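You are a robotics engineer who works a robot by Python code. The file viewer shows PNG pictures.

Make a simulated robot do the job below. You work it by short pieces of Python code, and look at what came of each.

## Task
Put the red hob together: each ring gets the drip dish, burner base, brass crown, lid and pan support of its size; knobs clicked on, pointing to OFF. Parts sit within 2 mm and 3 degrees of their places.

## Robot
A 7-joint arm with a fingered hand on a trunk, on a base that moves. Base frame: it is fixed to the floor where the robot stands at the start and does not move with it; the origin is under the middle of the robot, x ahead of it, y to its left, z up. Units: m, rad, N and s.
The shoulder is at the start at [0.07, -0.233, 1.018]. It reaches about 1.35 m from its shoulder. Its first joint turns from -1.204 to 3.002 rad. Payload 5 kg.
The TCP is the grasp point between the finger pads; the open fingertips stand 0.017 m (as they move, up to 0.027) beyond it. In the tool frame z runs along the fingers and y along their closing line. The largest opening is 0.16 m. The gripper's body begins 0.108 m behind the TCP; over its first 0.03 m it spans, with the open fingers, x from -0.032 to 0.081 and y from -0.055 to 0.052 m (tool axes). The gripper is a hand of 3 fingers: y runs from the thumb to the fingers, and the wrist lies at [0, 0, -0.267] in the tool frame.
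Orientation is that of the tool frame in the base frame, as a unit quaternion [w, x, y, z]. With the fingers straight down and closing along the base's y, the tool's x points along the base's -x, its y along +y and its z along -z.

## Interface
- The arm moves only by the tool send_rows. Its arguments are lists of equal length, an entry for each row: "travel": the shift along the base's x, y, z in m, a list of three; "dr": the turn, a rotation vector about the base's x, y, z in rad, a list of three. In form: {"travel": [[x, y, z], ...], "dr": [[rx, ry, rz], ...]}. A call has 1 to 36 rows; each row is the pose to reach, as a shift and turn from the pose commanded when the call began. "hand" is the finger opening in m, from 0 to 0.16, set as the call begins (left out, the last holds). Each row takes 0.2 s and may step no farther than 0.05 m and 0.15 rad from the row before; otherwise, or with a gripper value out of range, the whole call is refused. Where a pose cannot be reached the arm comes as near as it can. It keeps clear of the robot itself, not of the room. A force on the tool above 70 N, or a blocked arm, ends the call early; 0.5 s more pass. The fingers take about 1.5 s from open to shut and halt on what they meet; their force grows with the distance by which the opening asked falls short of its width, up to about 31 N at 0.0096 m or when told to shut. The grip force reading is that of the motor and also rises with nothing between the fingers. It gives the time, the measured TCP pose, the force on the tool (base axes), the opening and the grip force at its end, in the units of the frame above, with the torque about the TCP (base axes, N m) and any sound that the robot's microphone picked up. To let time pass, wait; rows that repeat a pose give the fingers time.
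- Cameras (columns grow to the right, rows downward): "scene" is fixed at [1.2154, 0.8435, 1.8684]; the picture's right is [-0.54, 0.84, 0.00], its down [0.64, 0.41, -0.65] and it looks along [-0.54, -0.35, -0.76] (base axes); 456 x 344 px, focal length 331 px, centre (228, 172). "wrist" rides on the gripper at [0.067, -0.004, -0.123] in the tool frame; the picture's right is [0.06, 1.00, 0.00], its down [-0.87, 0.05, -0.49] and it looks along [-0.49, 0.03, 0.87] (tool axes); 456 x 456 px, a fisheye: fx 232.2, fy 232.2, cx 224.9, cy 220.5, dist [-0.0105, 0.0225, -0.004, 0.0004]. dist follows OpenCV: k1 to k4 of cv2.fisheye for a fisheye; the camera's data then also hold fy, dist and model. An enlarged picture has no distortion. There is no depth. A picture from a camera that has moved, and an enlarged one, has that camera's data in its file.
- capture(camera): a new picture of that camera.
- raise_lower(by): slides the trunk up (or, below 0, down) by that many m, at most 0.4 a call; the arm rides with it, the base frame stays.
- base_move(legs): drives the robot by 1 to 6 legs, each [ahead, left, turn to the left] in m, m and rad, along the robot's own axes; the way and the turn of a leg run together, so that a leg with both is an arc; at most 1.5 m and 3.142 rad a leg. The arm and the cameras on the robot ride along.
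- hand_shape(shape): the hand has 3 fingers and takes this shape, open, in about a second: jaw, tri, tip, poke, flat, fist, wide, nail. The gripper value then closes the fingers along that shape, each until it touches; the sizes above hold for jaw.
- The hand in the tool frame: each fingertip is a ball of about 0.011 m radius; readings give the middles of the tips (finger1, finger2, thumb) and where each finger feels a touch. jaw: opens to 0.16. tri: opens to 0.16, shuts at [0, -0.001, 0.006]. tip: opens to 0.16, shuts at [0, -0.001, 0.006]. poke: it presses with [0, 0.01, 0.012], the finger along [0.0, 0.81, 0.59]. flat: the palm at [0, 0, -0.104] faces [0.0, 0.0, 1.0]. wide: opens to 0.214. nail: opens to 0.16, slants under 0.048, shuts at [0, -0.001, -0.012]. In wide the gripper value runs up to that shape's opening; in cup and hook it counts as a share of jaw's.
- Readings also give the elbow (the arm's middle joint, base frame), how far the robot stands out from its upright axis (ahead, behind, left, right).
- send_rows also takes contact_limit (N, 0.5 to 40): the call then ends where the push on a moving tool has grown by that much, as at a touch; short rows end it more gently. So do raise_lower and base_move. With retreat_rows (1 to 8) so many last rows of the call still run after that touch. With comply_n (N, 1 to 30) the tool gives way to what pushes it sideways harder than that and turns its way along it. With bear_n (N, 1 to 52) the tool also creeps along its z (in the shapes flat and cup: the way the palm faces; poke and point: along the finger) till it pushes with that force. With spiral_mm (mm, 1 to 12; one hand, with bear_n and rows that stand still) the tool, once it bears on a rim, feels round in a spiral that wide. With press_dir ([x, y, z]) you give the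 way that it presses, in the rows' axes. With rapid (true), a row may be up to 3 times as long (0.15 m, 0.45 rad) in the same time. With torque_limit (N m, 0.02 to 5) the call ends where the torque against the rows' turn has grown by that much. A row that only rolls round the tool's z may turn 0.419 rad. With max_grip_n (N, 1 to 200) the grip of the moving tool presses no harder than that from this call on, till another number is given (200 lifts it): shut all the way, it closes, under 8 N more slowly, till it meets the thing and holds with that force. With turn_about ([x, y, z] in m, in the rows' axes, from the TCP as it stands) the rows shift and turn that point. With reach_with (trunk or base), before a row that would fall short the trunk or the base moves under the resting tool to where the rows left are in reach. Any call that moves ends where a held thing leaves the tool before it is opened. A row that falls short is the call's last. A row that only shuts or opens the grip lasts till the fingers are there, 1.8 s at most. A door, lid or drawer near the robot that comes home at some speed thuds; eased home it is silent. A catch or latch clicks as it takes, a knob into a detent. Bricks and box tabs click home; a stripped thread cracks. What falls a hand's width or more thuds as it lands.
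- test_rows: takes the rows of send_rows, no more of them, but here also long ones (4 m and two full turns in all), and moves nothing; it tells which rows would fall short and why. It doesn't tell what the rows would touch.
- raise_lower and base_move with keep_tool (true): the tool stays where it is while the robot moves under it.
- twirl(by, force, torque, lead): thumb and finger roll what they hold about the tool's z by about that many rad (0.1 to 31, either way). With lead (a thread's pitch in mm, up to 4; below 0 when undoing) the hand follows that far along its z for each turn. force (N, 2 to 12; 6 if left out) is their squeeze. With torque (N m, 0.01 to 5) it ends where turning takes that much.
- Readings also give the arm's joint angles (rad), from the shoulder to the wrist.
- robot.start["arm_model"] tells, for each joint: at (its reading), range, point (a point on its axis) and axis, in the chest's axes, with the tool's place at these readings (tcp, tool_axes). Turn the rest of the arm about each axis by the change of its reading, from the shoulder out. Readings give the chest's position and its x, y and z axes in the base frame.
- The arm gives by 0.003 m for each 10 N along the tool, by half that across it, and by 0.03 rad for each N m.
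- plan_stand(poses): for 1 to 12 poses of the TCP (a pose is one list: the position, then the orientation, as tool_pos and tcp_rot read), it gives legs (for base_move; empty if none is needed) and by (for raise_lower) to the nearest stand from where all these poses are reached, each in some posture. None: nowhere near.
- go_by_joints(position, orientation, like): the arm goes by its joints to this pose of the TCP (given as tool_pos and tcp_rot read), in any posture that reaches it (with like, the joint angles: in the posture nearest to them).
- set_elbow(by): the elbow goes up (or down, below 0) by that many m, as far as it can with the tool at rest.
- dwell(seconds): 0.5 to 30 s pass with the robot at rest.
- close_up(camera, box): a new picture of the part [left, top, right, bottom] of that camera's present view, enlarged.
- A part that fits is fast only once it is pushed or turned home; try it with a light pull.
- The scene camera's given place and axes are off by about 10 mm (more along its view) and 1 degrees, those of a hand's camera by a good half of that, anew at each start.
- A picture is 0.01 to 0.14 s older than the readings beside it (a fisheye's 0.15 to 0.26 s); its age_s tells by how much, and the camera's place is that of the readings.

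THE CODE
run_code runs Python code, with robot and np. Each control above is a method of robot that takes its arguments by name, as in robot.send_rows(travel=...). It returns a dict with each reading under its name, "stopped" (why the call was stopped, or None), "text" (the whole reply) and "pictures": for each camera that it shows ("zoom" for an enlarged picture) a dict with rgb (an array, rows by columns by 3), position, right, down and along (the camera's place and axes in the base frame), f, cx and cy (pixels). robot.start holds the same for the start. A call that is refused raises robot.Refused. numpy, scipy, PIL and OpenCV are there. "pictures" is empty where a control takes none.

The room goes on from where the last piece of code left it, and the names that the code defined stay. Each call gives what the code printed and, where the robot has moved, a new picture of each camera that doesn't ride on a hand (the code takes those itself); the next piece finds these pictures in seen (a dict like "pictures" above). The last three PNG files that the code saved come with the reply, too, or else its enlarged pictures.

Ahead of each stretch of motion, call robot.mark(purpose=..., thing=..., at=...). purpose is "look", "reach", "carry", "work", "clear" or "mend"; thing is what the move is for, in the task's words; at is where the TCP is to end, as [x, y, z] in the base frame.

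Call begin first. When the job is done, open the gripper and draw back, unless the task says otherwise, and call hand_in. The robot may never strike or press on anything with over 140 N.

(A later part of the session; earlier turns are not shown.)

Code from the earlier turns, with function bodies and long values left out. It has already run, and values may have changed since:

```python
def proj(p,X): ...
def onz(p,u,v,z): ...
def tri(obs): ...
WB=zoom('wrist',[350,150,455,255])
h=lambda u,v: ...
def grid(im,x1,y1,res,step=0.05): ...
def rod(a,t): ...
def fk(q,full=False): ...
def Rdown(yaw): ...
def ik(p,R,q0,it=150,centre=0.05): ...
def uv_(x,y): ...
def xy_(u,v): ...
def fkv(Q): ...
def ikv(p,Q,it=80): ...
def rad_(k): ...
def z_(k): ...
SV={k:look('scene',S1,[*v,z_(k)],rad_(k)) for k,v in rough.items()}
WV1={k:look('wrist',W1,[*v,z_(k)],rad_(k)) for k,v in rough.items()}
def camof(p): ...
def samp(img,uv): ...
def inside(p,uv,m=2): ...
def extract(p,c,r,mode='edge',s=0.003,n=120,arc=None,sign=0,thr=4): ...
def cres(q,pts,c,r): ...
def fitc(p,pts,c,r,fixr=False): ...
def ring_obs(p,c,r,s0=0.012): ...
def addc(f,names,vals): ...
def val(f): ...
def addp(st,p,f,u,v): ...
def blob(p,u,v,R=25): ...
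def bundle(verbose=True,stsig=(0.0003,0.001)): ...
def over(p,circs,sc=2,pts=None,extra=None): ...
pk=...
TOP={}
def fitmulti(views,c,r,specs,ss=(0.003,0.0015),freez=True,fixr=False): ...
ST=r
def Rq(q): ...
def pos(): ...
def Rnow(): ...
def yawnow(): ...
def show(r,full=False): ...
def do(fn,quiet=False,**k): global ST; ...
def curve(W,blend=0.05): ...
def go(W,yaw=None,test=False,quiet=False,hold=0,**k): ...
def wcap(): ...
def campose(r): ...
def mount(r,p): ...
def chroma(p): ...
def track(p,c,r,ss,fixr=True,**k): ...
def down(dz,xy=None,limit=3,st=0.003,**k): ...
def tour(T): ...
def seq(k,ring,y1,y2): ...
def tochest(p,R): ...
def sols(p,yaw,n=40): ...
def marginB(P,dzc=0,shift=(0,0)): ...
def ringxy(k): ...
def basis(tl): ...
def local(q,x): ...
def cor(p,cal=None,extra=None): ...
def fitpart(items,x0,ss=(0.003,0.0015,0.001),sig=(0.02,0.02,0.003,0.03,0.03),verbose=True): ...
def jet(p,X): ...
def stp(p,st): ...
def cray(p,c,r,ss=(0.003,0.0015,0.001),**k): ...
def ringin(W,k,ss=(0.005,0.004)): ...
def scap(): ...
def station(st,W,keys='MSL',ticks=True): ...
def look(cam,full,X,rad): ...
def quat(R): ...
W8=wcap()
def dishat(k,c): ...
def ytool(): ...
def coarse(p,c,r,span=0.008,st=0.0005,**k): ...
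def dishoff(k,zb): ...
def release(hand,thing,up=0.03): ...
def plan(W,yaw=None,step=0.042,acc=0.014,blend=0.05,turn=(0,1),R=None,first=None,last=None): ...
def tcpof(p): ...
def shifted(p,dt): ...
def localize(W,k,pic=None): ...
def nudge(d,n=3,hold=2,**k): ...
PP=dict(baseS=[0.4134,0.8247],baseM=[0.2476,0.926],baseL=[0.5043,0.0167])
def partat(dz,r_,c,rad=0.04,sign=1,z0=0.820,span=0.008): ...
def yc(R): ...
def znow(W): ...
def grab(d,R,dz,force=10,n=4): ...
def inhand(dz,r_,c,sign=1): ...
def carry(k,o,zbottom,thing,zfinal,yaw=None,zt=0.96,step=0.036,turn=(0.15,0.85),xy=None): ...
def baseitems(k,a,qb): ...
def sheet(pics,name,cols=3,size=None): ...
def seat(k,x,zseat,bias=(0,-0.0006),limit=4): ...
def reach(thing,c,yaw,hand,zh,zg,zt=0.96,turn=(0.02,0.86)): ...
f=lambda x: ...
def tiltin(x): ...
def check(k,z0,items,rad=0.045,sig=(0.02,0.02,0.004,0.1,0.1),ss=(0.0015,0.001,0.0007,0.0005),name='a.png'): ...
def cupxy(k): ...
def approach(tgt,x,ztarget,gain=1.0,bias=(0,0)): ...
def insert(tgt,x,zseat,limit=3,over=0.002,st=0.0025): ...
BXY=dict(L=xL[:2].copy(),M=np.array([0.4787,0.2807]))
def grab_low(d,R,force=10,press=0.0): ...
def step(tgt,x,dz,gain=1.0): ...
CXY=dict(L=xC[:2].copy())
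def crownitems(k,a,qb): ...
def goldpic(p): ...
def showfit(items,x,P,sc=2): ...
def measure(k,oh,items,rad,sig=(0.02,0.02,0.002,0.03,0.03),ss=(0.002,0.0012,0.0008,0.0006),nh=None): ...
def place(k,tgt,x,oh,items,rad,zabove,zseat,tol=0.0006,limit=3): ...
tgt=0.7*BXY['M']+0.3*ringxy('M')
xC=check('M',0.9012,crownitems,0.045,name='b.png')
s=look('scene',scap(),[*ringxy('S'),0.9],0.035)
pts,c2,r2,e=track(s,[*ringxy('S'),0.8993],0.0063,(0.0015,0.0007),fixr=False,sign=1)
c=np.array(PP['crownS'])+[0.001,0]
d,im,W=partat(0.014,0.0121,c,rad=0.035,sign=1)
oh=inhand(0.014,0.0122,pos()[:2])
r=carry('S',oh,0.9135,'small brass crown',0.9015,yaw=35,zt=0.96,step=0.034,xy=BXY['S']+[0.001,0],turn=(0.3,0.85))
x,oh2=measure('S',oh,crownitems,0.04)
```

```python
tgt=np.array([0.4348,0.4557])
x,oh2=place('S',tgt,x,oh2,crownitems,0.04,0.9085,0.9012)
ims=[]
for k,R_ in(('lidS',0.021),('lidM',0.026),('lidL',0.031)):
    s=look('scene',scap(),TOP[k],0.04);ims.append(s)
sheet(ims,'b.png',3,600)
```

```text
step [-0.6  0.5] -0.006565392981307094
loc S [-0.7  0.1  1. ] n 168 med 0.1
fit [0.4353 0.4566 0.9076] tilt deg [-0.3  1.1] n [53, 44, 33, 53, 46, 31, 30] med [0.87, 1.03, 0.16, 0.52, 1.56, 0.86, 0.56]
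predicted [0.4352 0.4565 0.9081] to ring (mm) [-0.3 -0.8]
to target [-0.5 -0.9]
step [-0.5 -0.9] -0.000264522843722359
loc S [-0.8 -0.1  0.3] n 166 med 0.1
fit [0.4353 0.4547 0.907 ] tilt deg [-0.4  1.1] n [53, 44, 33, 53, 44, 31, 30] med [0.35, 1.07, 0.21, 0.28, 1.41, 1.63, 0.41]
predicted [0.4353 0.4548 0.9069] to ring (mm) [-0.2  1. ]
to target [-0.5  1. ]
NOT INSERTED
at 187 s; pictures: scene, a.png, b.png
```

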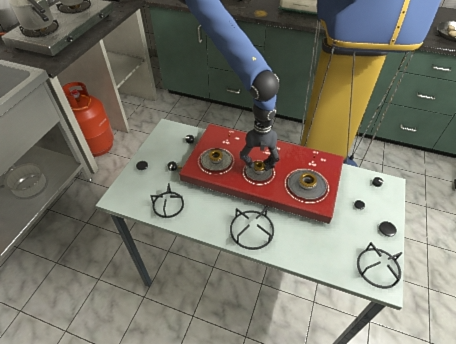

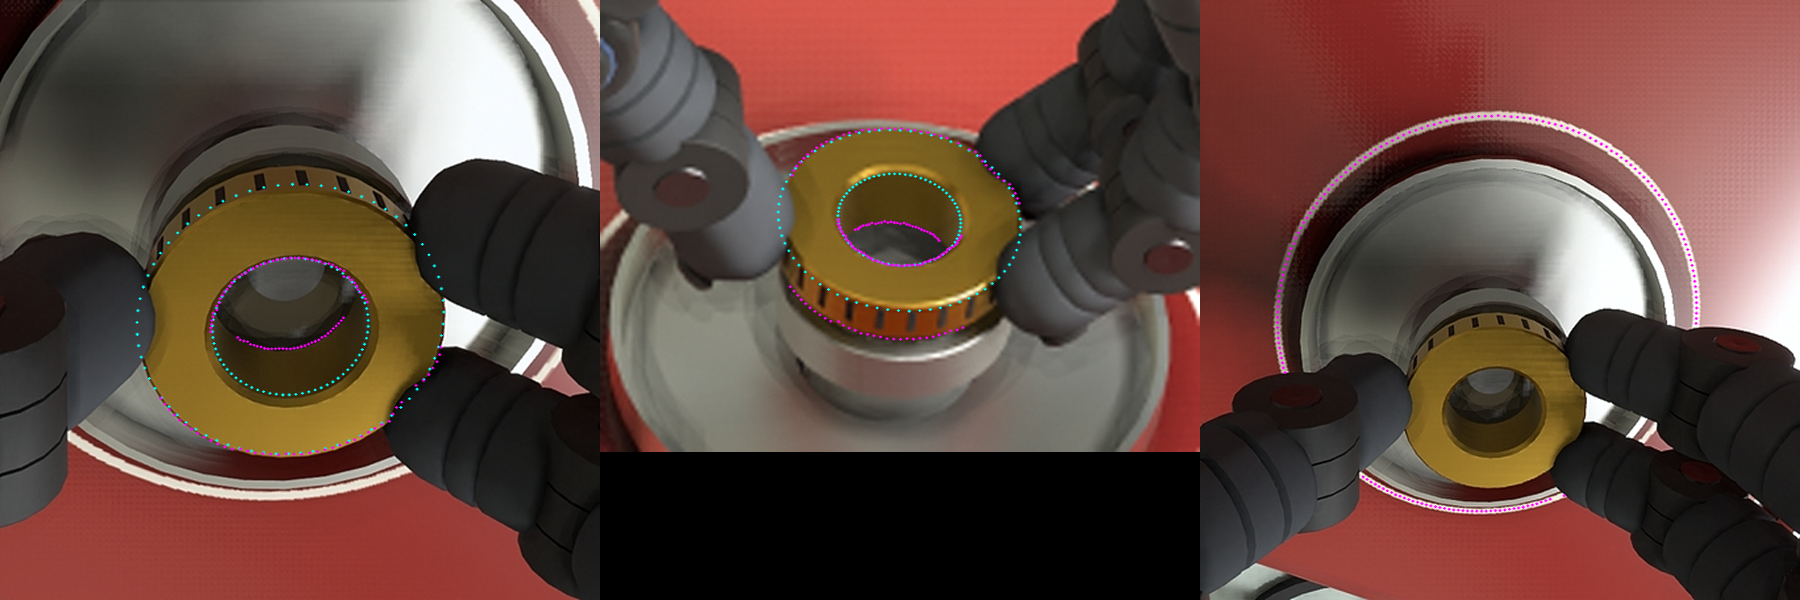

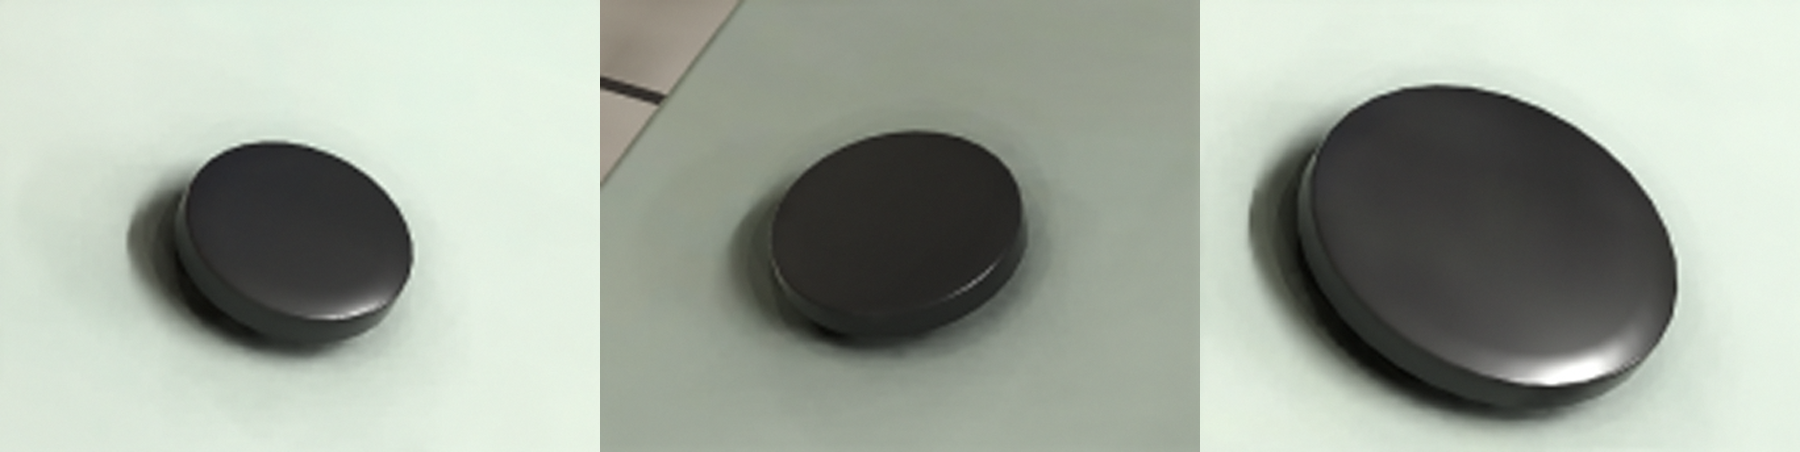

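```python
nh=tiltin(x);dd=[-0.0006,0.0003]
r=do('send_rows',travel=[[dd[0],dd[1],0],[dd[0],dd[1],-0.0006],[dd[0],dd[1],-0.002],[dd[0],dd[1],-0.002],[dd[0],dd[1],-0.002]],dr=[[0,0,0]]*5)
x,oh2=measure('S',oh2,crownitems,0.04,nh=nh);print(((tgt-x[:2])*1e3).round(1))
```

```text
t: 187.6; tool_pos: [0.4345, 0.4546, 0.924]; force: [0.2, -0.2, -1.1]; mean force: [0.46, -0.18, -0.93]; torque: [0.01, -0.01, 0.01]; gripper_width: 0.0361; finger_force: 12.0; fingertips: [[0.0157, 0.0286, 0.0055], [-0.0149, 0.0285, 0.0063], [0.0, -0.0287, 0.0041]]; touch: [[0.01, 0.021, 0.006], [-0.0108, 0.0216, 0.0065], [-0.0005, -0.02, 0.0051]]; joint angles: [1.567, 1.079, -1.976, 1.883, -1.187, -0.126, 0.648]; joints allow a turn about the tool's z of: [2.269, -3.665] | yaw 35.17 lean [-5.7 -1.8]
loc S [-1.1  1.  -1. ] n 166 med 0.1
fit [0.4341 0.4558 0.9055] tilt deg [0.3 1.1] n [53, 44, 33, 52, 45, 25, 30] med [0.39, 0.94, 0.35, 0.79, 1.33, 0.73, 0.97]
predicted [0.4342 0.4561 0.9051] to ring (mm) [ 1.  -0.1]
[ 0.7 -0.1]
at 188 s; pictures: scene, a.png
```

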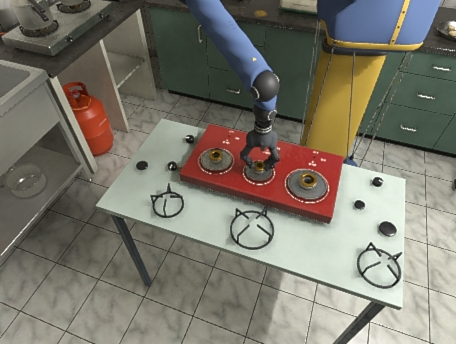

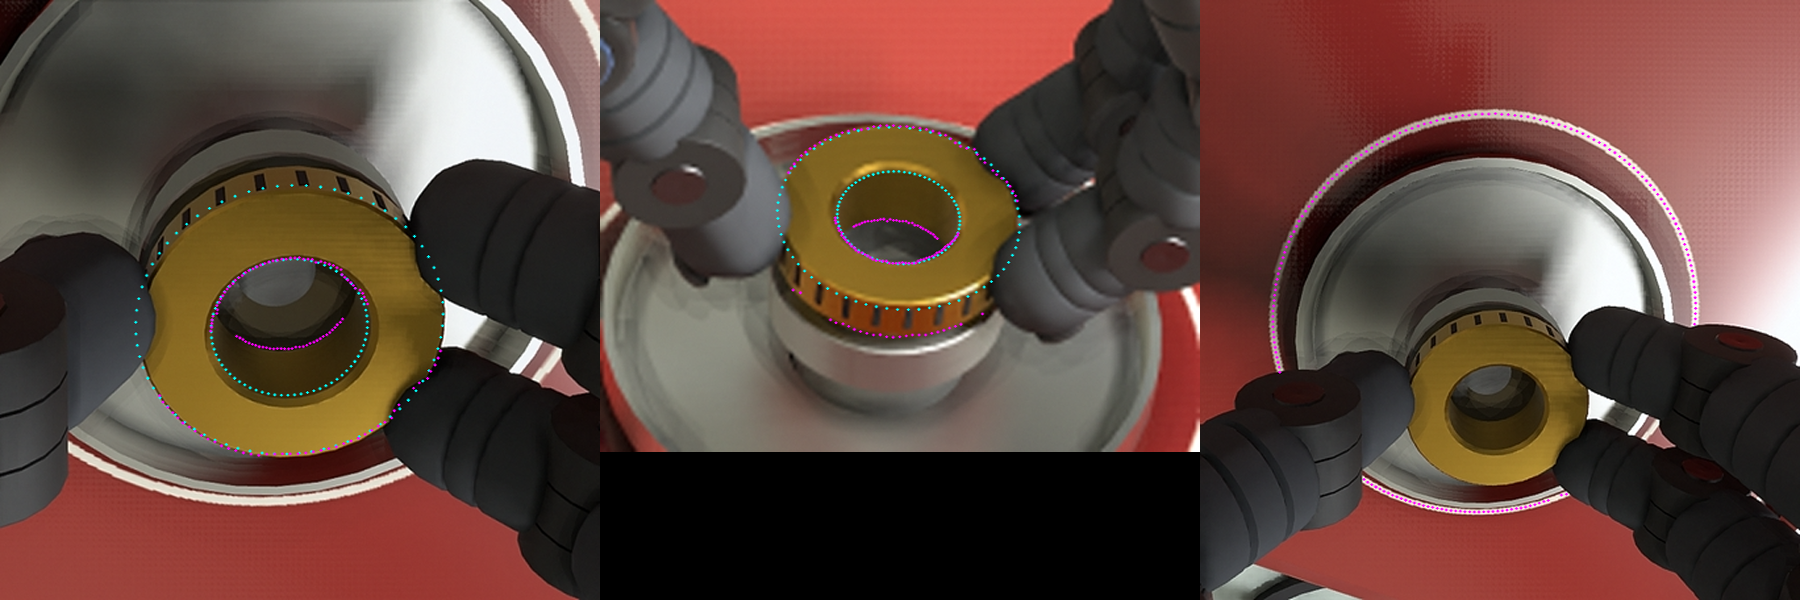

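```python
r=insert(x[:2]+[0.0003,0],x,0.9012,limit=3)
x,oh2=measure('S',oh2,crownitems,0.04,nh=nh,sig=(0.02,0.02,0.003,0.05,0.05))
```

```text
t: 189.1; tool_pos: [0.4343, 0.454, 0.9199]; force: [-0.4, -0.1, 0.9]; torque: [0.04, 0.0, 0.0]; gripper_width: 0.0361; finger_force: 11.6; fingertips: [[0.0157, 0.0286, 0.0055], [-0.014, 0.0279, 0.0063], [0.0, -0.0287, 0.0041]]; touch: [[0.0099, 0.0209, 0.0059], [-0.0112, 0.0203, 0.0062], [-0.0013, -0.0204, 0.004]]; joint angles: [1.559, 1.077, -1.974, 1.876, -1.178, -0.129, 0.642]; joints allow a turn about the tool's z of: [2.269, -3.665]; stopped in row 3: the force on the tool changed by as much as was asked; the commanded pose now lies on the row's line, as far along as the tool got | yaw 35.17 lean [-5.7 -1.8]
sank 0.0041 of 0.0043
loc S [-1.1 -0.4  0.4] n 165 med 0.08
fit [0.4351 0.4555 0.901 ] tilt deg [-0.1 -0.2] n [53, 43, 31, 52, 42, 36, 30] med [0.43, 1.44, 1.0, 0.47, 0.75, 0.36, 0.24]
predicted [0.4348 0.4552 0.9009] to ring (mm) [-0.   0.2]
at 189 s; pictures: scene, a.png
```

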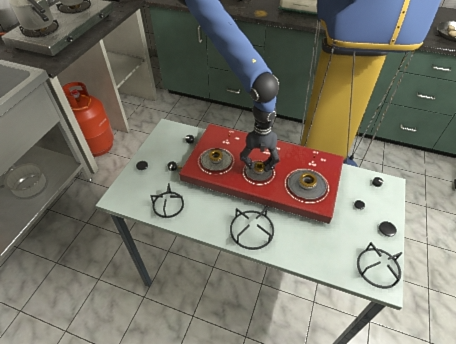

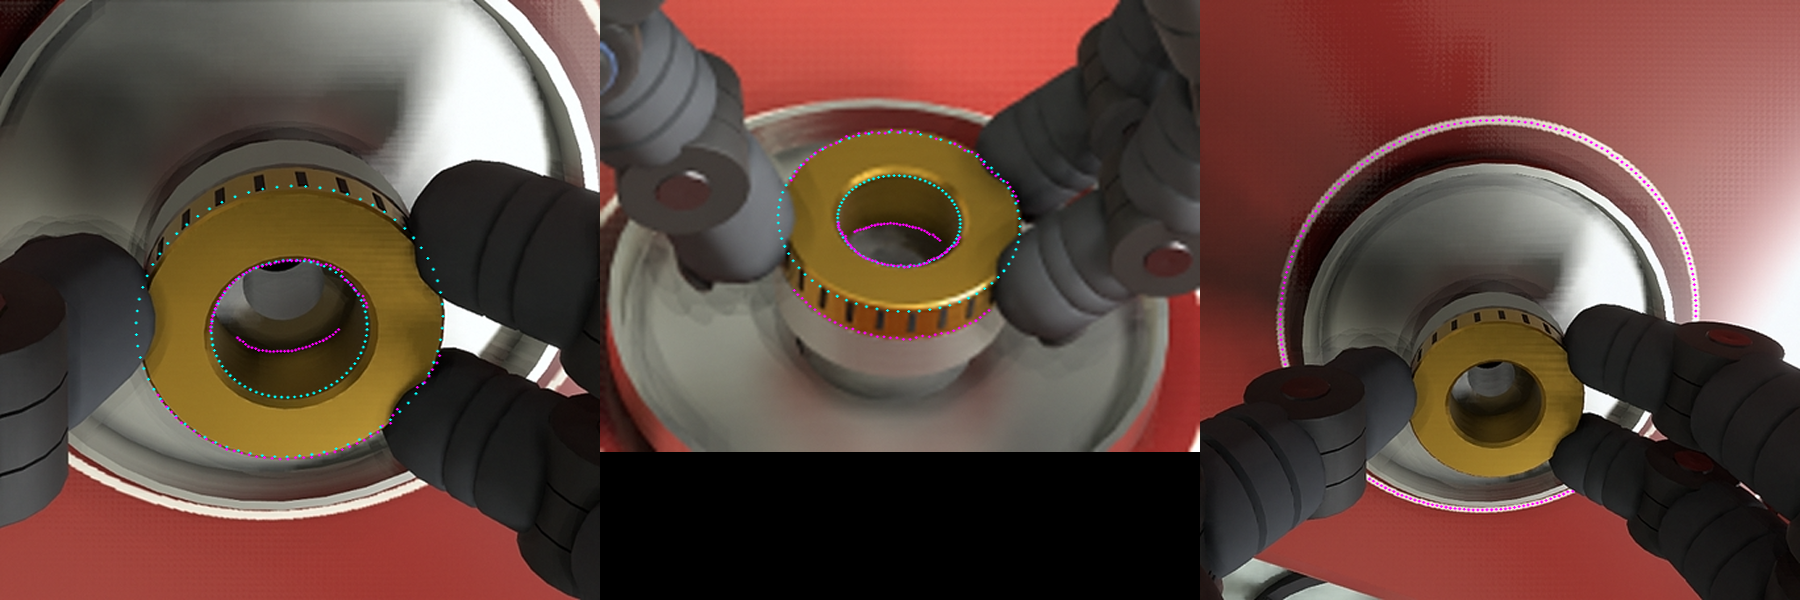

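```python
r=release(0.062,'small brass crown',up=0.03)
xC=check('S',0.9012,crownitems,0.04,name='b.png');CXY['S']=xC[:2].copy()
V=[SV['lidM'],stp(WV1['lidM'],'W1'),stp(WB,'W0'),stp(W8,'W8')]
X,_=tri([(cor(SV['lidM']),*pk['lidM'][0]),(cor(WV1['lidM']),*pk['lidM'][1])]);print(X)
co,ro,P,e=fitmulti(V[:3],X,0.025,[dict(arc=('far',85),sign=1)]*3,ss=(0.003,0.0015,0.001,0.0007));print('top edge',co.round(4),round(ro,4),round(e,2))
ims=[over(p,[(co,ro),([*co[:2],0.824],ro+0.0003)],1.3) for p in V[:2]]
for k,R_ in(('lidS',0.02),('lidL',0.03)):
    c2,r2,P,e=fitmulti([SV[k]],np.r_[onz(cor(SV[k]),*((230,157) if k=='lidS' else (237,151)),co[2])[:2],co[2]],R_,[dict(arc=('far',88),sign=1)],ss=(0.003,0.0015,0.001,0.0007),freez=False);print(k,c2.round(4),round(r2,4),round(e,2));PP[k]=c2[:2]
    ims.append(over(SV[k],[(c2,r2),([*c2[:2],0.824],r2+0.0003)],1.8))
PP['lidM']=co[:2]
sheet(ims,'a.png',2)
```

```text
loc S [-0.   0.9 -4.7] n 166 med 0.19
fit [0.4352 0.4556 0.9011] tilt deg [ 0.1 -0.7] n [53, 46, 30, 53, 44, 36, 30] med [0.81, 0.59, 1.35, 0.47, 0.72, 0.31, 0.5]
off ring (mm) [ 0.1 -0.1]
[0.63555653 0.00533352 0.82980912]
top edge [0.6363 0.0078 0.8321] 0.0245 0.3
lidS [0.3231 0.8386 0.8321] 0.0198 0.25
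lidL [0.3697 0.9584 0.8321] 0.0297 0.16
at 191 s; pictures: scene, b.png, a.png
```

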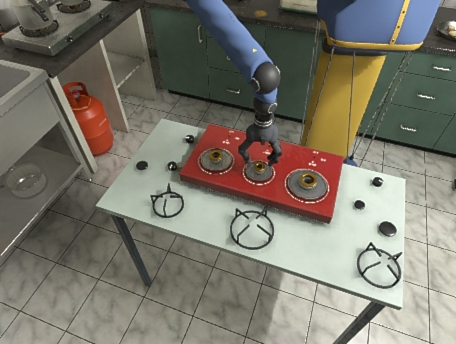

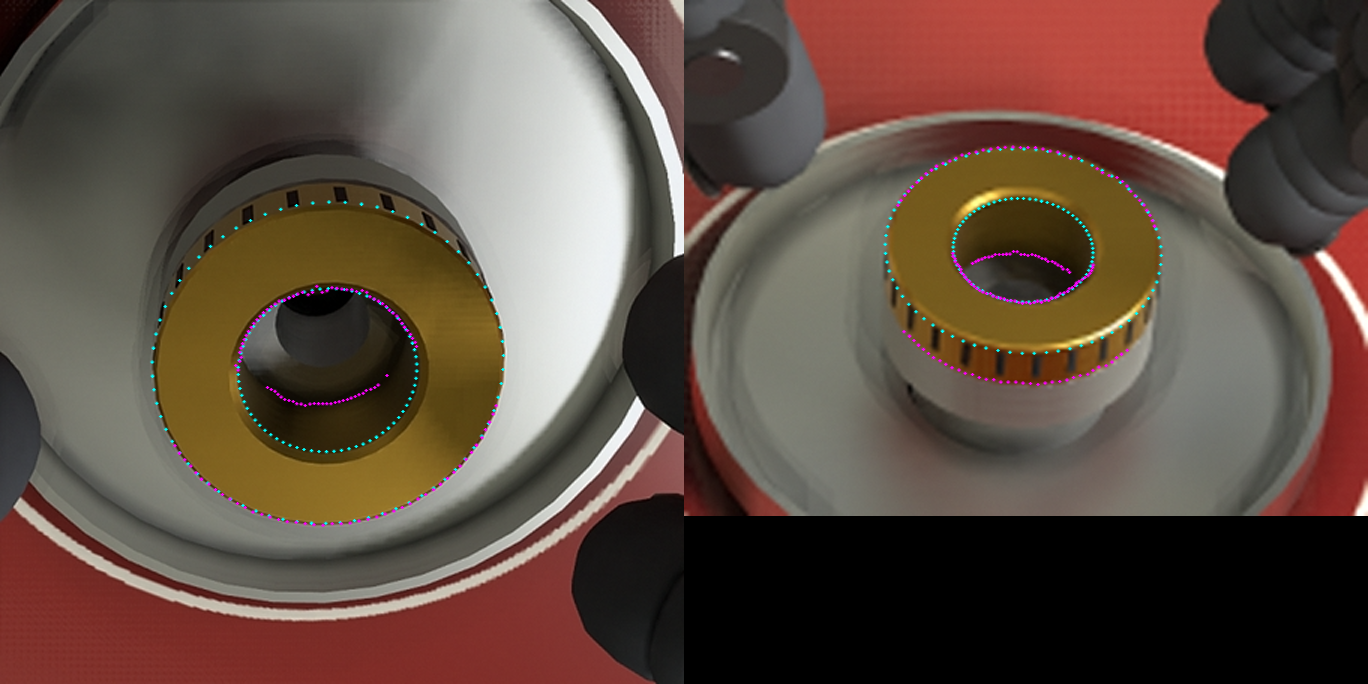

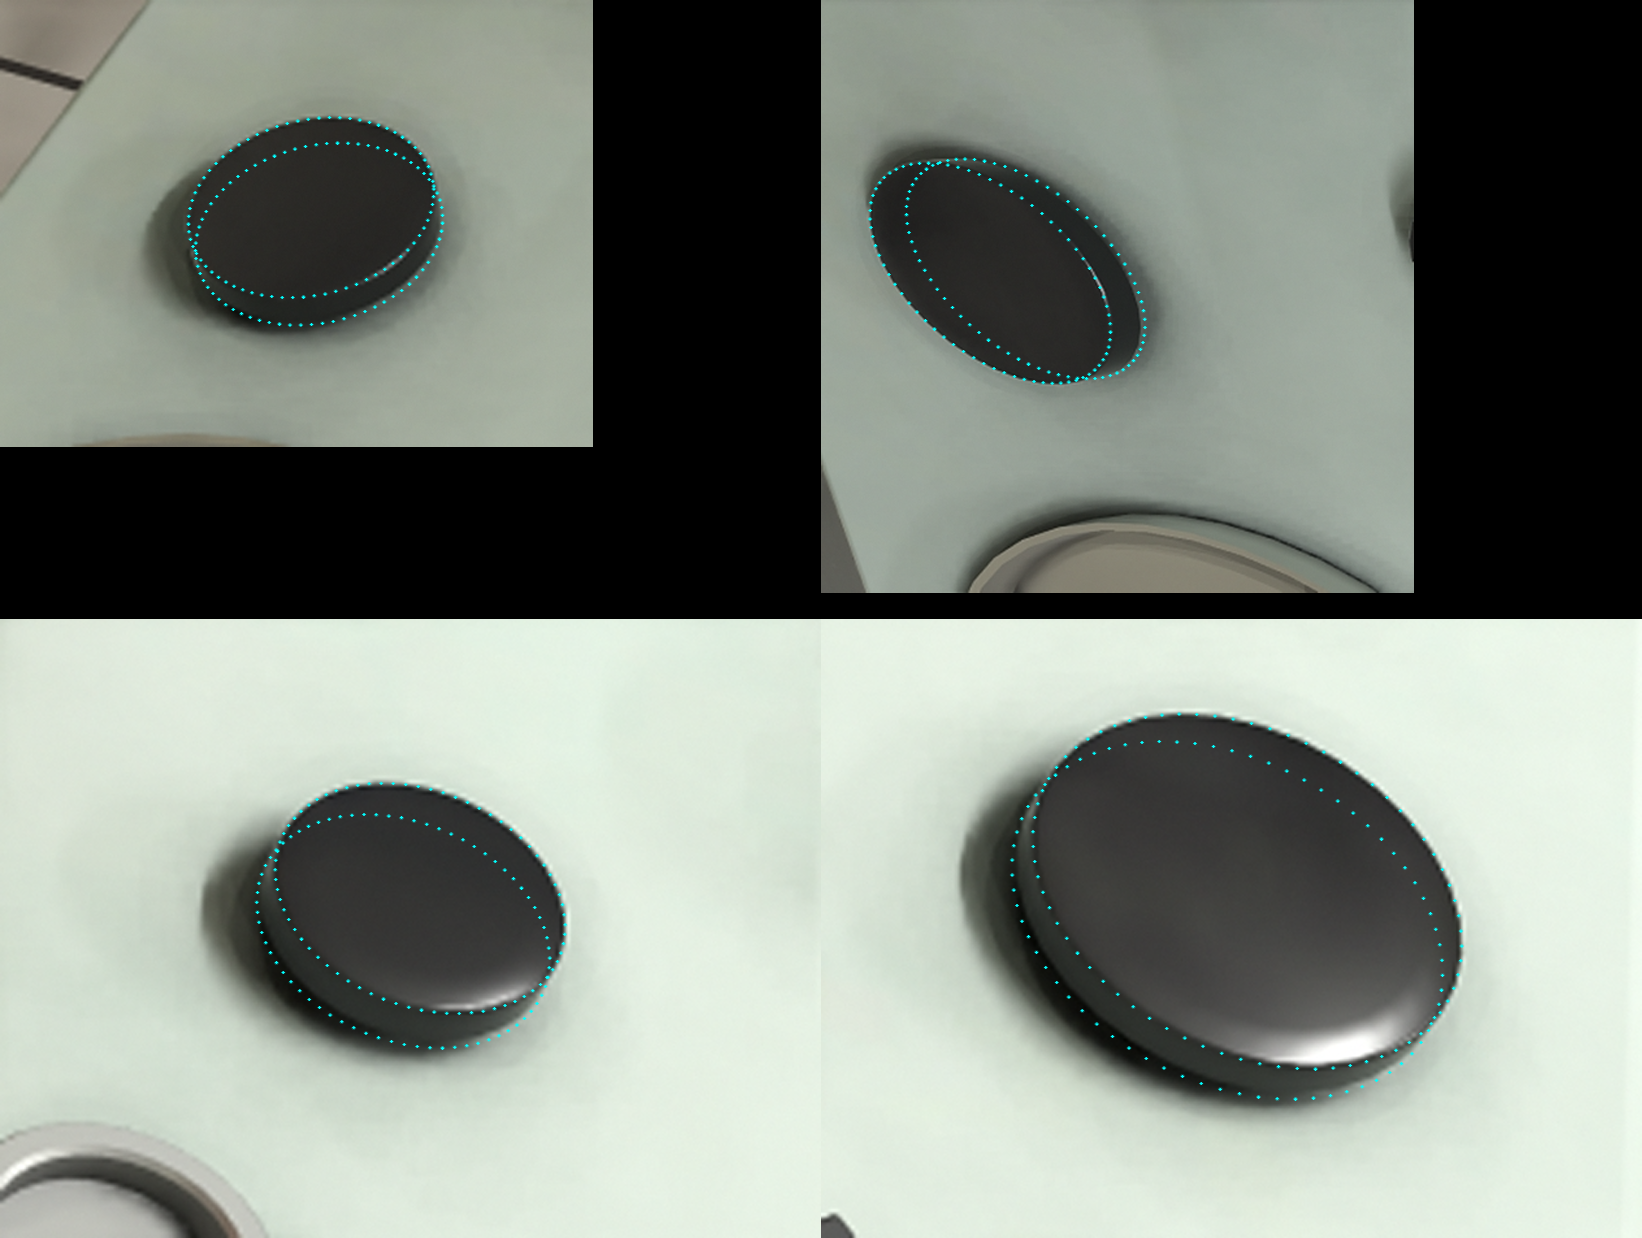

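```python
LR=dict(S=0.020,M=0.025,L=0.030)
def lidat(k,c,z0=0.82):
    W=wcap();p=look('wrist',W,[*c,z0+0.01],LR[k]+0.018);tp,Rp=tcpof(p)
    c1=coarse(p,[*c,z0+0.010],LR[k]+0.001,span=0.008,sign=1)
    it=[(p,0.012,LR[k]-0.0003,dict(arc=('far',80),sign=1))]
    x,P=fitpart(it,[c1[0],c1[1],z0,0,0],ss=(0.003,0.0015,0.0008),sig=(0.02,0.02,0.0001,0.0005,0.0005))
    print('offset',((x[:3]-tp)*1e3).round(1));return x[:2]-tp[:2],showfit(it,x,P,1.3)[0],W,Rp.T@(x[:3]-tp)
c=PP['lidS']+[0.002,-0.001]
r=reach('small lid',c,45,0.058,0.860,0.838,zt=0.962)
d,im,W,_=lidat('S',c);sheet([im,W],'a.png',2,600)
```

```text
t: 194.7; tool_pos: [0.3243, 0.84, 0.8606]; force: [-0.4, 1.1, 0.0]; torque: [-0.03, 0.0, 0.05]; gripper_width: 0.0583; finger_force: 0.0; fingertips: [[0.0147, 0.0392, 0.0057], [-0.0145, 0.0401, 0.0059], [-0.0006, -0.0409, 0.0051]]; joint angles: [1.459, 0.394, -1.948, 1.642, -1.162, -0.14, 0.935]; joints allow a turn about the tool's z of: [2.094, -4.189] | yaw 44.92 lean [ 2.6 -1.1]
fit [0.3242 0.8391 0.82  ] tilt deg [-0. -0.] n [53] med [0.12]
offset [ -1.3  -0.3 -40.9]
at 195 s; pictures: scene, a.png
```

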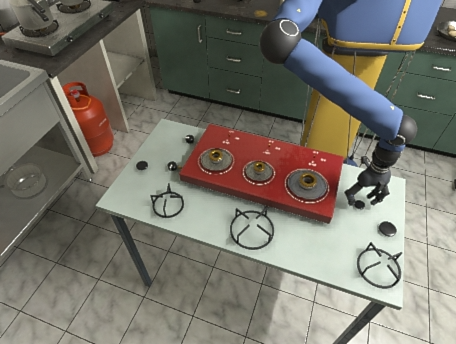

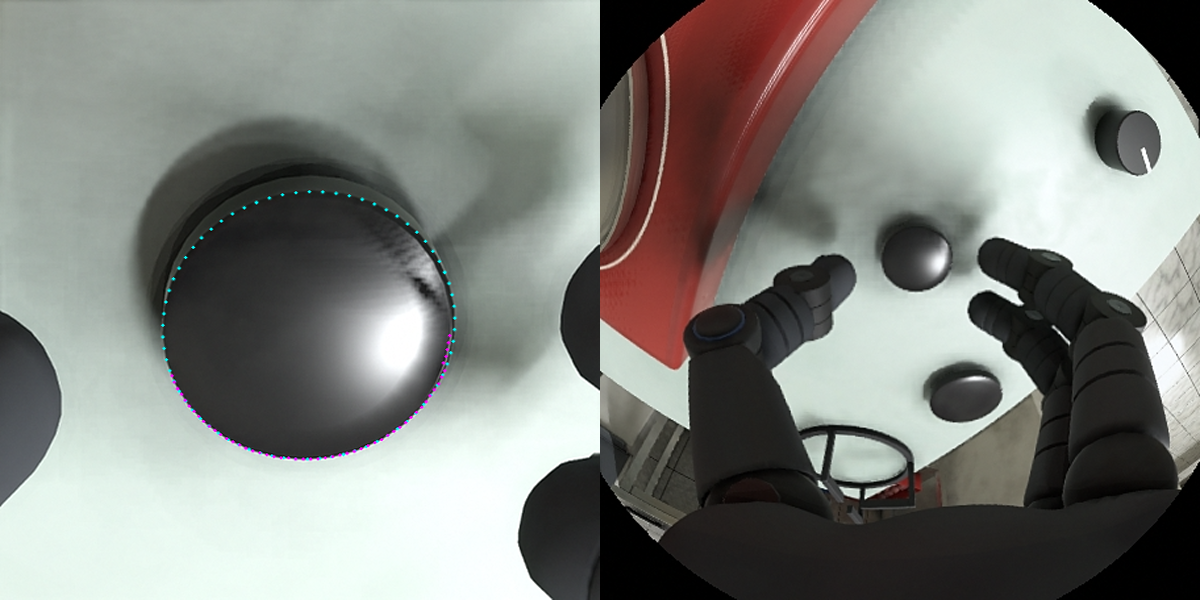

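```python
r=grab_low(d,0.020,force=9,press=0.0013)
def lidinhand(k):
    W=wcap();c=pos()[:2];p=look('wrist',W,[*c,0.83],LR[k]+0.018);tp,Rp=tcpof(p)
    it=[(p,0.012,LR[k]-0.0003,dict(arc=('far',50),sign=1))]
    x,P=fitpart(it,[*(tp[:2]+0.0012*ytool()),0.82,0,0],ss=(0.003,0.0015,0.0008),sig=(0.02,0.02,0.0001,0.0005,0.0005))
    o=Rp.T@(x[:3]-tp);o[2]=(o[2]+pos()[2]-0.82)/2;print('in hand',(o*1e3).round(1));sheet(showfit(it,x,P,1.5),'a.png',1);return o
oh=lidinhand('S')
```

```text
touch [0.3247 0.8382 0.8391] [0.3, -0.5, 1.3] [[0.0161, 0.0391, 0.0187], [-0.0142, 0.0382, 0.0195], None] True
t: 197.4; tool_pos: [0.3244, 0.8387, 0.8392]; force: [-0.4, -0.2, 2.3]; torque: [0.04, 0.02, -0.02]; gripper_width: 0.0319; finger_force: 9.4; fingertips: [[0.0151, 0.0271, 0.0062], [-0.0143, 0.0267, 0.0058], [0.0001, -0.0278, 0.0048]]; touch: [[0.0131, 0.0228, 0.0118], [-0.0095, 0.0186, 0.0068], [-0.0007, -0.0211, 0.0087]]; joint angles: [1.431, 0.389, -1.953, 1.616, -1.141, -0.155, 0.915]; joints allow a turn about the tool's z of: [2.094, -4.189] | yaw 44.92 lean [1.1 2.6]
fit [0.3244 0.8391 0.82  ] tilt deg [0. 0.] n [27] med [0.11]
in hand [ 0.6  1.3 19.1]
at 197 s; pictures: scene, a.png
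```

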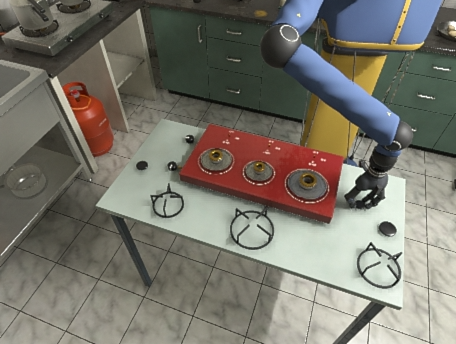

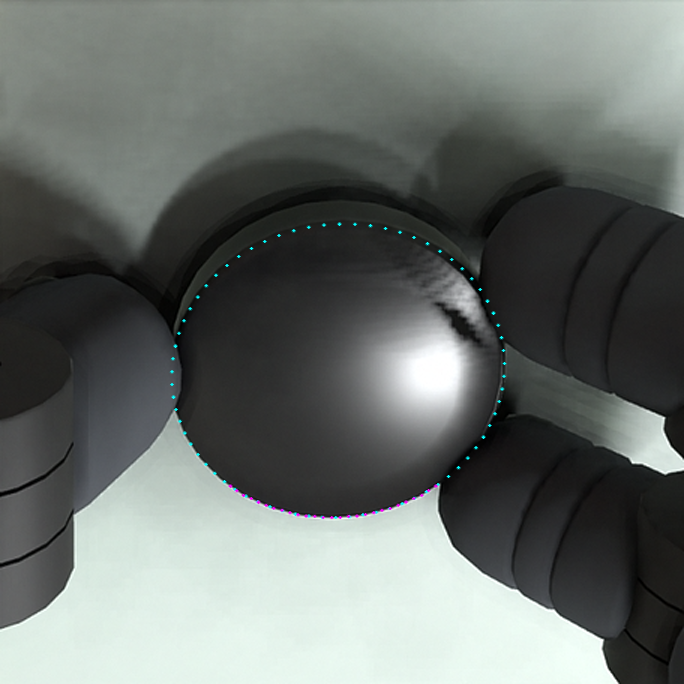

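```python
p=pos();t=CXY['S']+[0.001,0]-(Rnow()@oh)[:2]
robot.mark(purpose='carry',thing='small lid',at=[*t,0.9102+oh[2]])
w0=ST['gripper_width']
r=do('send_rows',travel=[[0,0,z] for z in(0.004,0.012,0.022)],dr=[[0,0,0]]*3)
def liditems(k,a,qb):
    R_=LR[k];return [(qb,0.012,R_-0.0003,dict(arc=('far',48),sign=1)),(qb,0.005,R_,dict(arc=('near',45))),(a,0.012,R_-0.0003,dict(arc=('far',60),sign=1)),(a,0.005,R_,dict(arc=('near',55),sign=1))]
if r['gripper_width']>w0-0.002 and not r['stopped']:
    r=carry('S',oh,0.9225,'small lid',0.9102,yaw=40,zt=0.968,step=0.034,xy=CXY['S']+[0.001,0])
    assert not r['stopped']
    x,oh2=measure('S',oh,liditems,0.04)
```

```text
t: 198.5; tool_pos: [0.324, 0.8371, 0.8591]; force: [0.3, 0.9, 0.0]; torque: [0.02, -0.05, 0.0]; gripper_width: 0.0318; finger_force: 9.4; fingertips: [[0.0151, 0.0271, 0.0062], [-0.0147, 0.027, 0.0065], [0.0, -0.0266, 0.005]]; touch: [[0.0098, 0.0197, 0.0066], [-0.0111, 0.0193, 0.0062], [-0.001, -0.0163, 0.0052]]; joint angles: [1.452, 0.401, -1.939, 1.646, -1.166, -0.148, 0.932]; joints allow a turn about the tool's z of: [2.094, -4.189] | yaw 44.92 lean [ 2.6 -1.1]
t: 202.7; tool_pos: [0.4387, 0.4537, 0.9421]; force: [0.2, -0.1, 0.4]; mean force: [0.14, -0.32, -0.96]; torque: [-0.06, -0.02, -0.03]; gripper_width: 0.0317; finger_force: 8.9; fingertips: [[0.0151, 0.0271, 0.0062], [-0.0148, 0.0275, 0.0063], [0.0, -0.0266, 0.005]]; touch: [[0.0107, 0.0206, 0.0063], [-0.0112, 0.0195, 0.0067], [-0.0017, -0.017, 0.0054]]; joint angles: [1.613, 1.079, -2.002, 1.897, -1.196, -0.115, 0.574]; joints allow a turn about the tool's z of: [2.443, -3.665] | yaw 39.99 lean [ 3.9 -5. ]
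loc S [-0.   0.2 -0. ] n 168 med 0.1
fit [0.436  0.4553 0.9224] tilt deg [0.5 0.8] n [25, 28, 29, 5] med [0.21, 0.13, 0.11, 1.79]
predicted [0.4361 0.4549 0.9222] to ring (mm) [-1.   0.4]
at 203 s; pictures: scene, a.png
```

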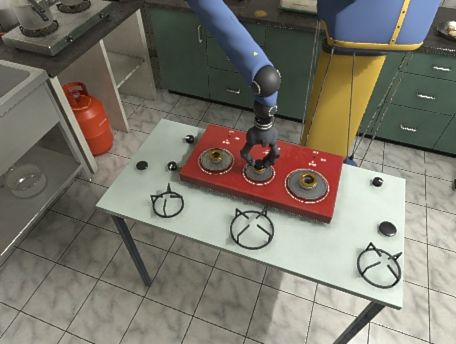

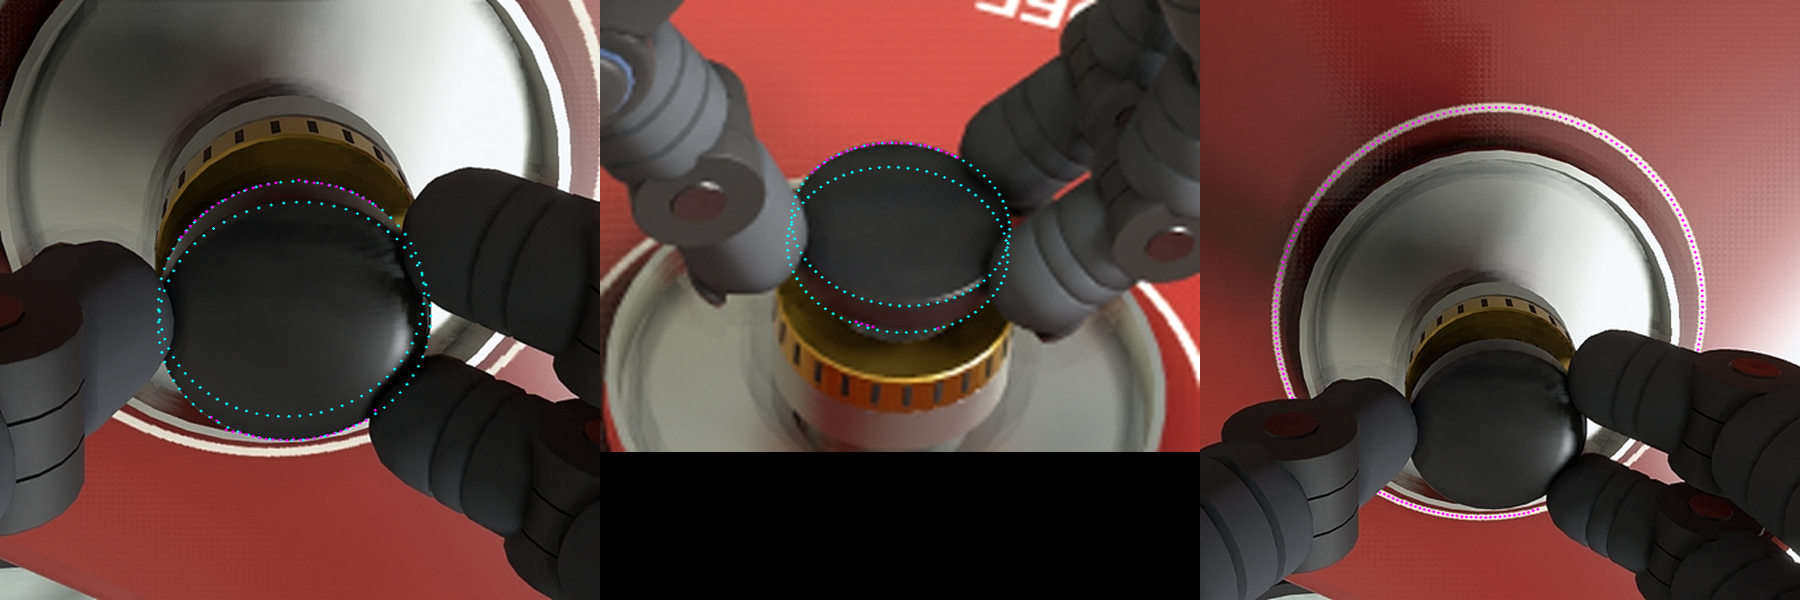

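```python
def liditems(k,a,qb):
    R_=LR[k];return [(qb,0.012,R_-0.0003,dict(arc=('far',48),sign=1)),(qb,0.005,R_,dict(arc=('near',50))),(a,0.012,R_-0.0003,dict(arc=('far',60),sign=1)),(goldpic(a),0.005,R_,dict(arc=('near',55),sign=1,thr=10))]
LASTY=[-1]
def step(tgt,x,dz):
    e=np.array(tgt)-x[:2];dd=e.copy()
    if abs(e[1])<0.00045:dd[1]=0
    elif np.sign(e[1])!=LASTY[0]:dd[1]=np.sign(e[1])*max(abs(e[1])-0.0007,0.0002);LASTY[0]=np.sign(e[1])
    print('step',(dd*1e3).round(1),round(dz,4))
    return do('send_rows',quiet=True,travel=[[dd[0]*f,dd[1]*f,dz*g] for f,g in((0.7,0.1),(1,0.5),(1,1),(1,1),(1,1))],dr=[[0,0,0]]*5)
def place(k,tgt,x,oh,items,rad,zabove,zseat,tol=0.0007,limit=3,sig=(0.02,0.02,0.002,0.01,0.01)):
    nh=tiltin(x)
    step(tgt,x,zabove-x[2]);x,oh=measure(k,oh,items,rad,nh=nh,sig=sig);e=tgt-x[:2];print('to target',(e*1e3).round(1))
    if np.linalg.norm(e)>tol:
        step(tgt,x,min(0,max(zabove-0.0012-x[2],-0.002)));x,oh=measure(k,oh,items,rad,nh=nh,sig=sig);e=tgt-x[:2];print('to target',(e*1e3).round(1))
    if np.linalg.norm(e)>tol+0.0002:print('NOT INSERTED');return x,oh
    insert(x[:2]+[0.5*e[0],0],x,zseat,limit=limit)
    return measure(k,oh,items,rad,nh=nh,sig=(0.02,0.02,0.003,0.03,0.03))
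x,oh2=place('S',CXY['S'],x,oh2,liditems,0.04,0.9172,0.9102)
```

```text
step [-0.8  0. ] -0.0052
loc S [-0.6 -0.1 -0.1] n 162 med 0.11
fit [0.4362 0.456  0.9174] tilt deg [-0.2  0.9] n [17, 33, 29, 35] med [1.45, 0.15, 0.25, 0.36]
predicted [0.4361 0.456  0.9172] to ring (mm) [-1.1 -0.3]
to target [-1.  -0.4]
step [-1.  0.] -0.0014
loc S [ 0.4  0.4 -1.1] n 163 med 0.12
fit [0.4357 0.4564 0.9155] tilt deg [0.  1.2] n [22, 33, 29, 30] med [0.45, 0.2, 0.29, 0.87]
predicted [0.4358 0.4564 0.9158] to ring (mm) [-0.6 -0.7]
to target [-0.5 -0.7]
t: 205.9; tool_pos: [0.4383, 0.4555, 0.9271]; force: [-0.2, -0.8, 1.8]; torque: [0.01, 0.0, 0.0]; gripper_width: 0.0315; finger_force: 8.1; fingertips: [[0.0151, 0.0271, 0.0062], [-0.0151, 0.0258, 0.0061], [0.0, -0.0266, 0.005]]; touch: [[0.0102, 0.0205, 0.0066], [-0.0099, 0.0188, 0.0063], [-0.0008, -0.0168, 0.0049]]; joint angles: [1.592, 1.073, -2.002, 1.887, -1.176, -0.127, 0.569]; joints allow a turn about the tool's z of: [2.443, -3.665] | yaw 39.99 lean [ 3.2 -3.1]
sank 0.0076 of 0.0053
loc S [-1.2 -0.1 -0.3] n 162 med 0.12
fit [0.4353 0.4568 0.9096] tilt deg [-0.  -1.5] n [19, 14, 26, 34] med [0.19, 1.12, 0.41, 0.36]
predicted [0.4352 0.4568 0.9094] to ring (mm) [-0.3 -1.1]
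at 206 s; pictures: scene, a.png
```

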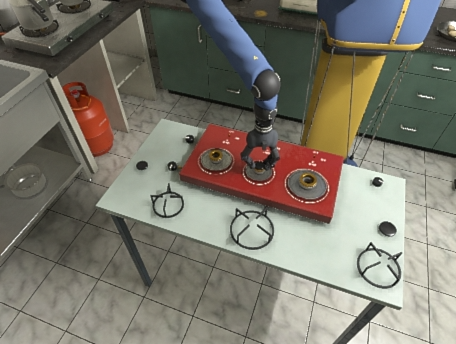

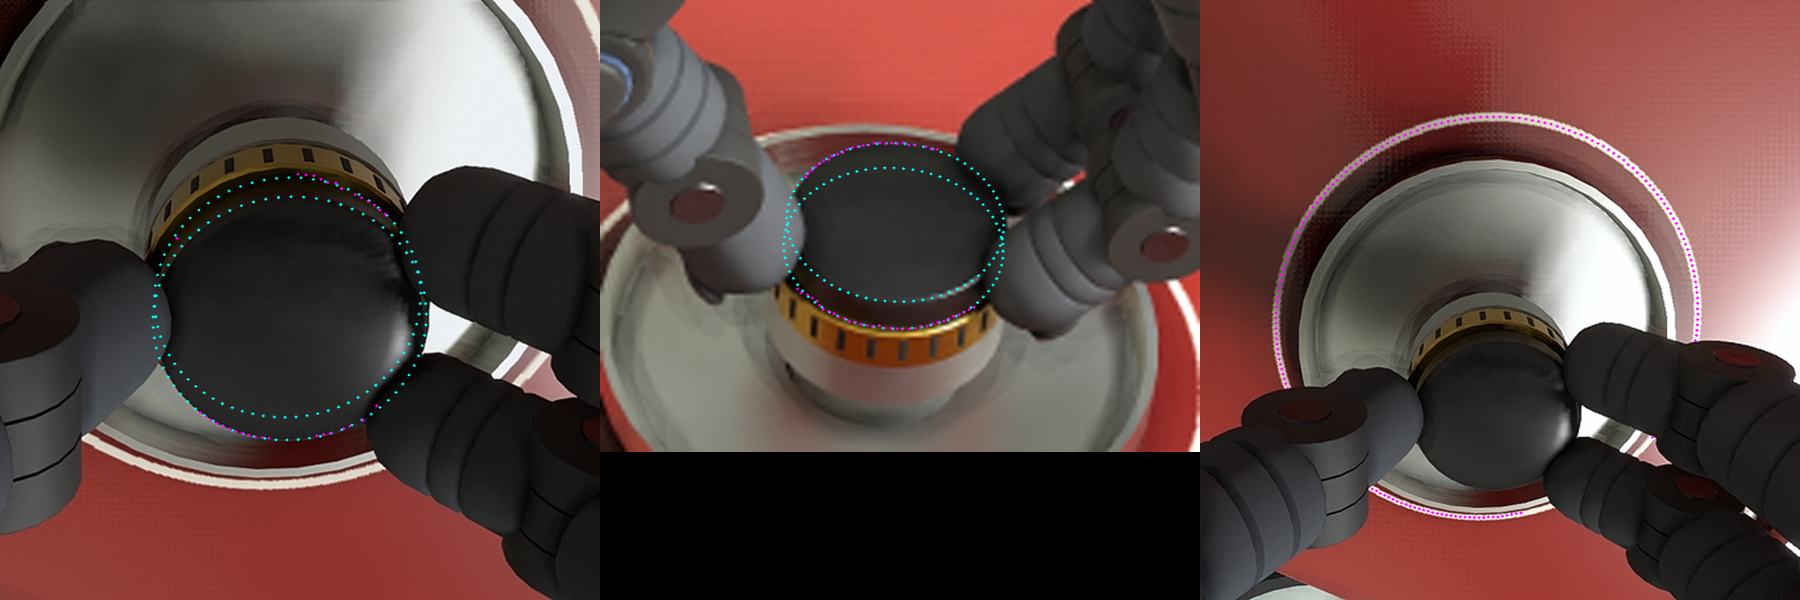

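```python
r=release(0.058,'small lid',up=0.03)
def lidcheck(k,a,qb):
    R_=LR[k];return [(qb,0.012,R_-0.0003,dict(arc=('far',80),sign=1)),(goldpic(qb),0.005,R_,dict(arc=('near',60),sign=1,thr=10)),(a,0.012,R_-0.0003,dict(arc=('far',85),sign=1)),(goldpic(a),0.005,R_,dict(arc=('near',70),sign=1,thr=10))]
xl=check('S',0.9102,lidcheck,0.04,name='b.png',sig=(0.02,0.02,0.004,0.05,0.05))
assert abs(xl[2]-0.9102)<0.0015 and np.linalg.norm(xl[:2]-ringxy('S'))<0.0017
c=PP['lidL']+[0.001,-0.001]
r=reach('large lid',c,50,0.078,0.860,0.838,zt=0.966)
d,im,W,_=lidat('L',c);sheet([im,W],'a.png',2,600)
```

```text
loc S [-1.1  0.2 -1.1] n 159 med 0.24
fit [0.4354 0.4571 0.9099] tilt deg [-0.3 -1.6] n [53, 32, 36, 46] med [0.23, 1.7, 0.29, 0.68]
off ring (mm) [0.3 1.3]
t: 212.0; tool_pos: [0.3687, 0.9567, 0.8616]; force: [-0.3, 0.4, 0.2]; torque: [0.01, 0.03, 0.03]; gripper_width: 0.0772; finger_force: 0.1; fingertips: [[0.0152, 0.0492, 0.0056], [-0.0148, 0.0487, 0.0062], [0.0003, -0.0503, 0.0049]]; joint angles: [1.477, 0.182, -1.99, 1.307, -1.124, 0.017, 0.763]; joints allow a turn about the tool's z of: [2.443, -4.014] | yaw 49.69 lean [-3.5  2.8]
fit [0.3704 0.9568 0.82  ] tilt deg [-0. -0.] n [53] med [0.4]
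offset [  0.4  -1.1 -39.4]
at 212 s; pictures: scene, b.png, a.png
```

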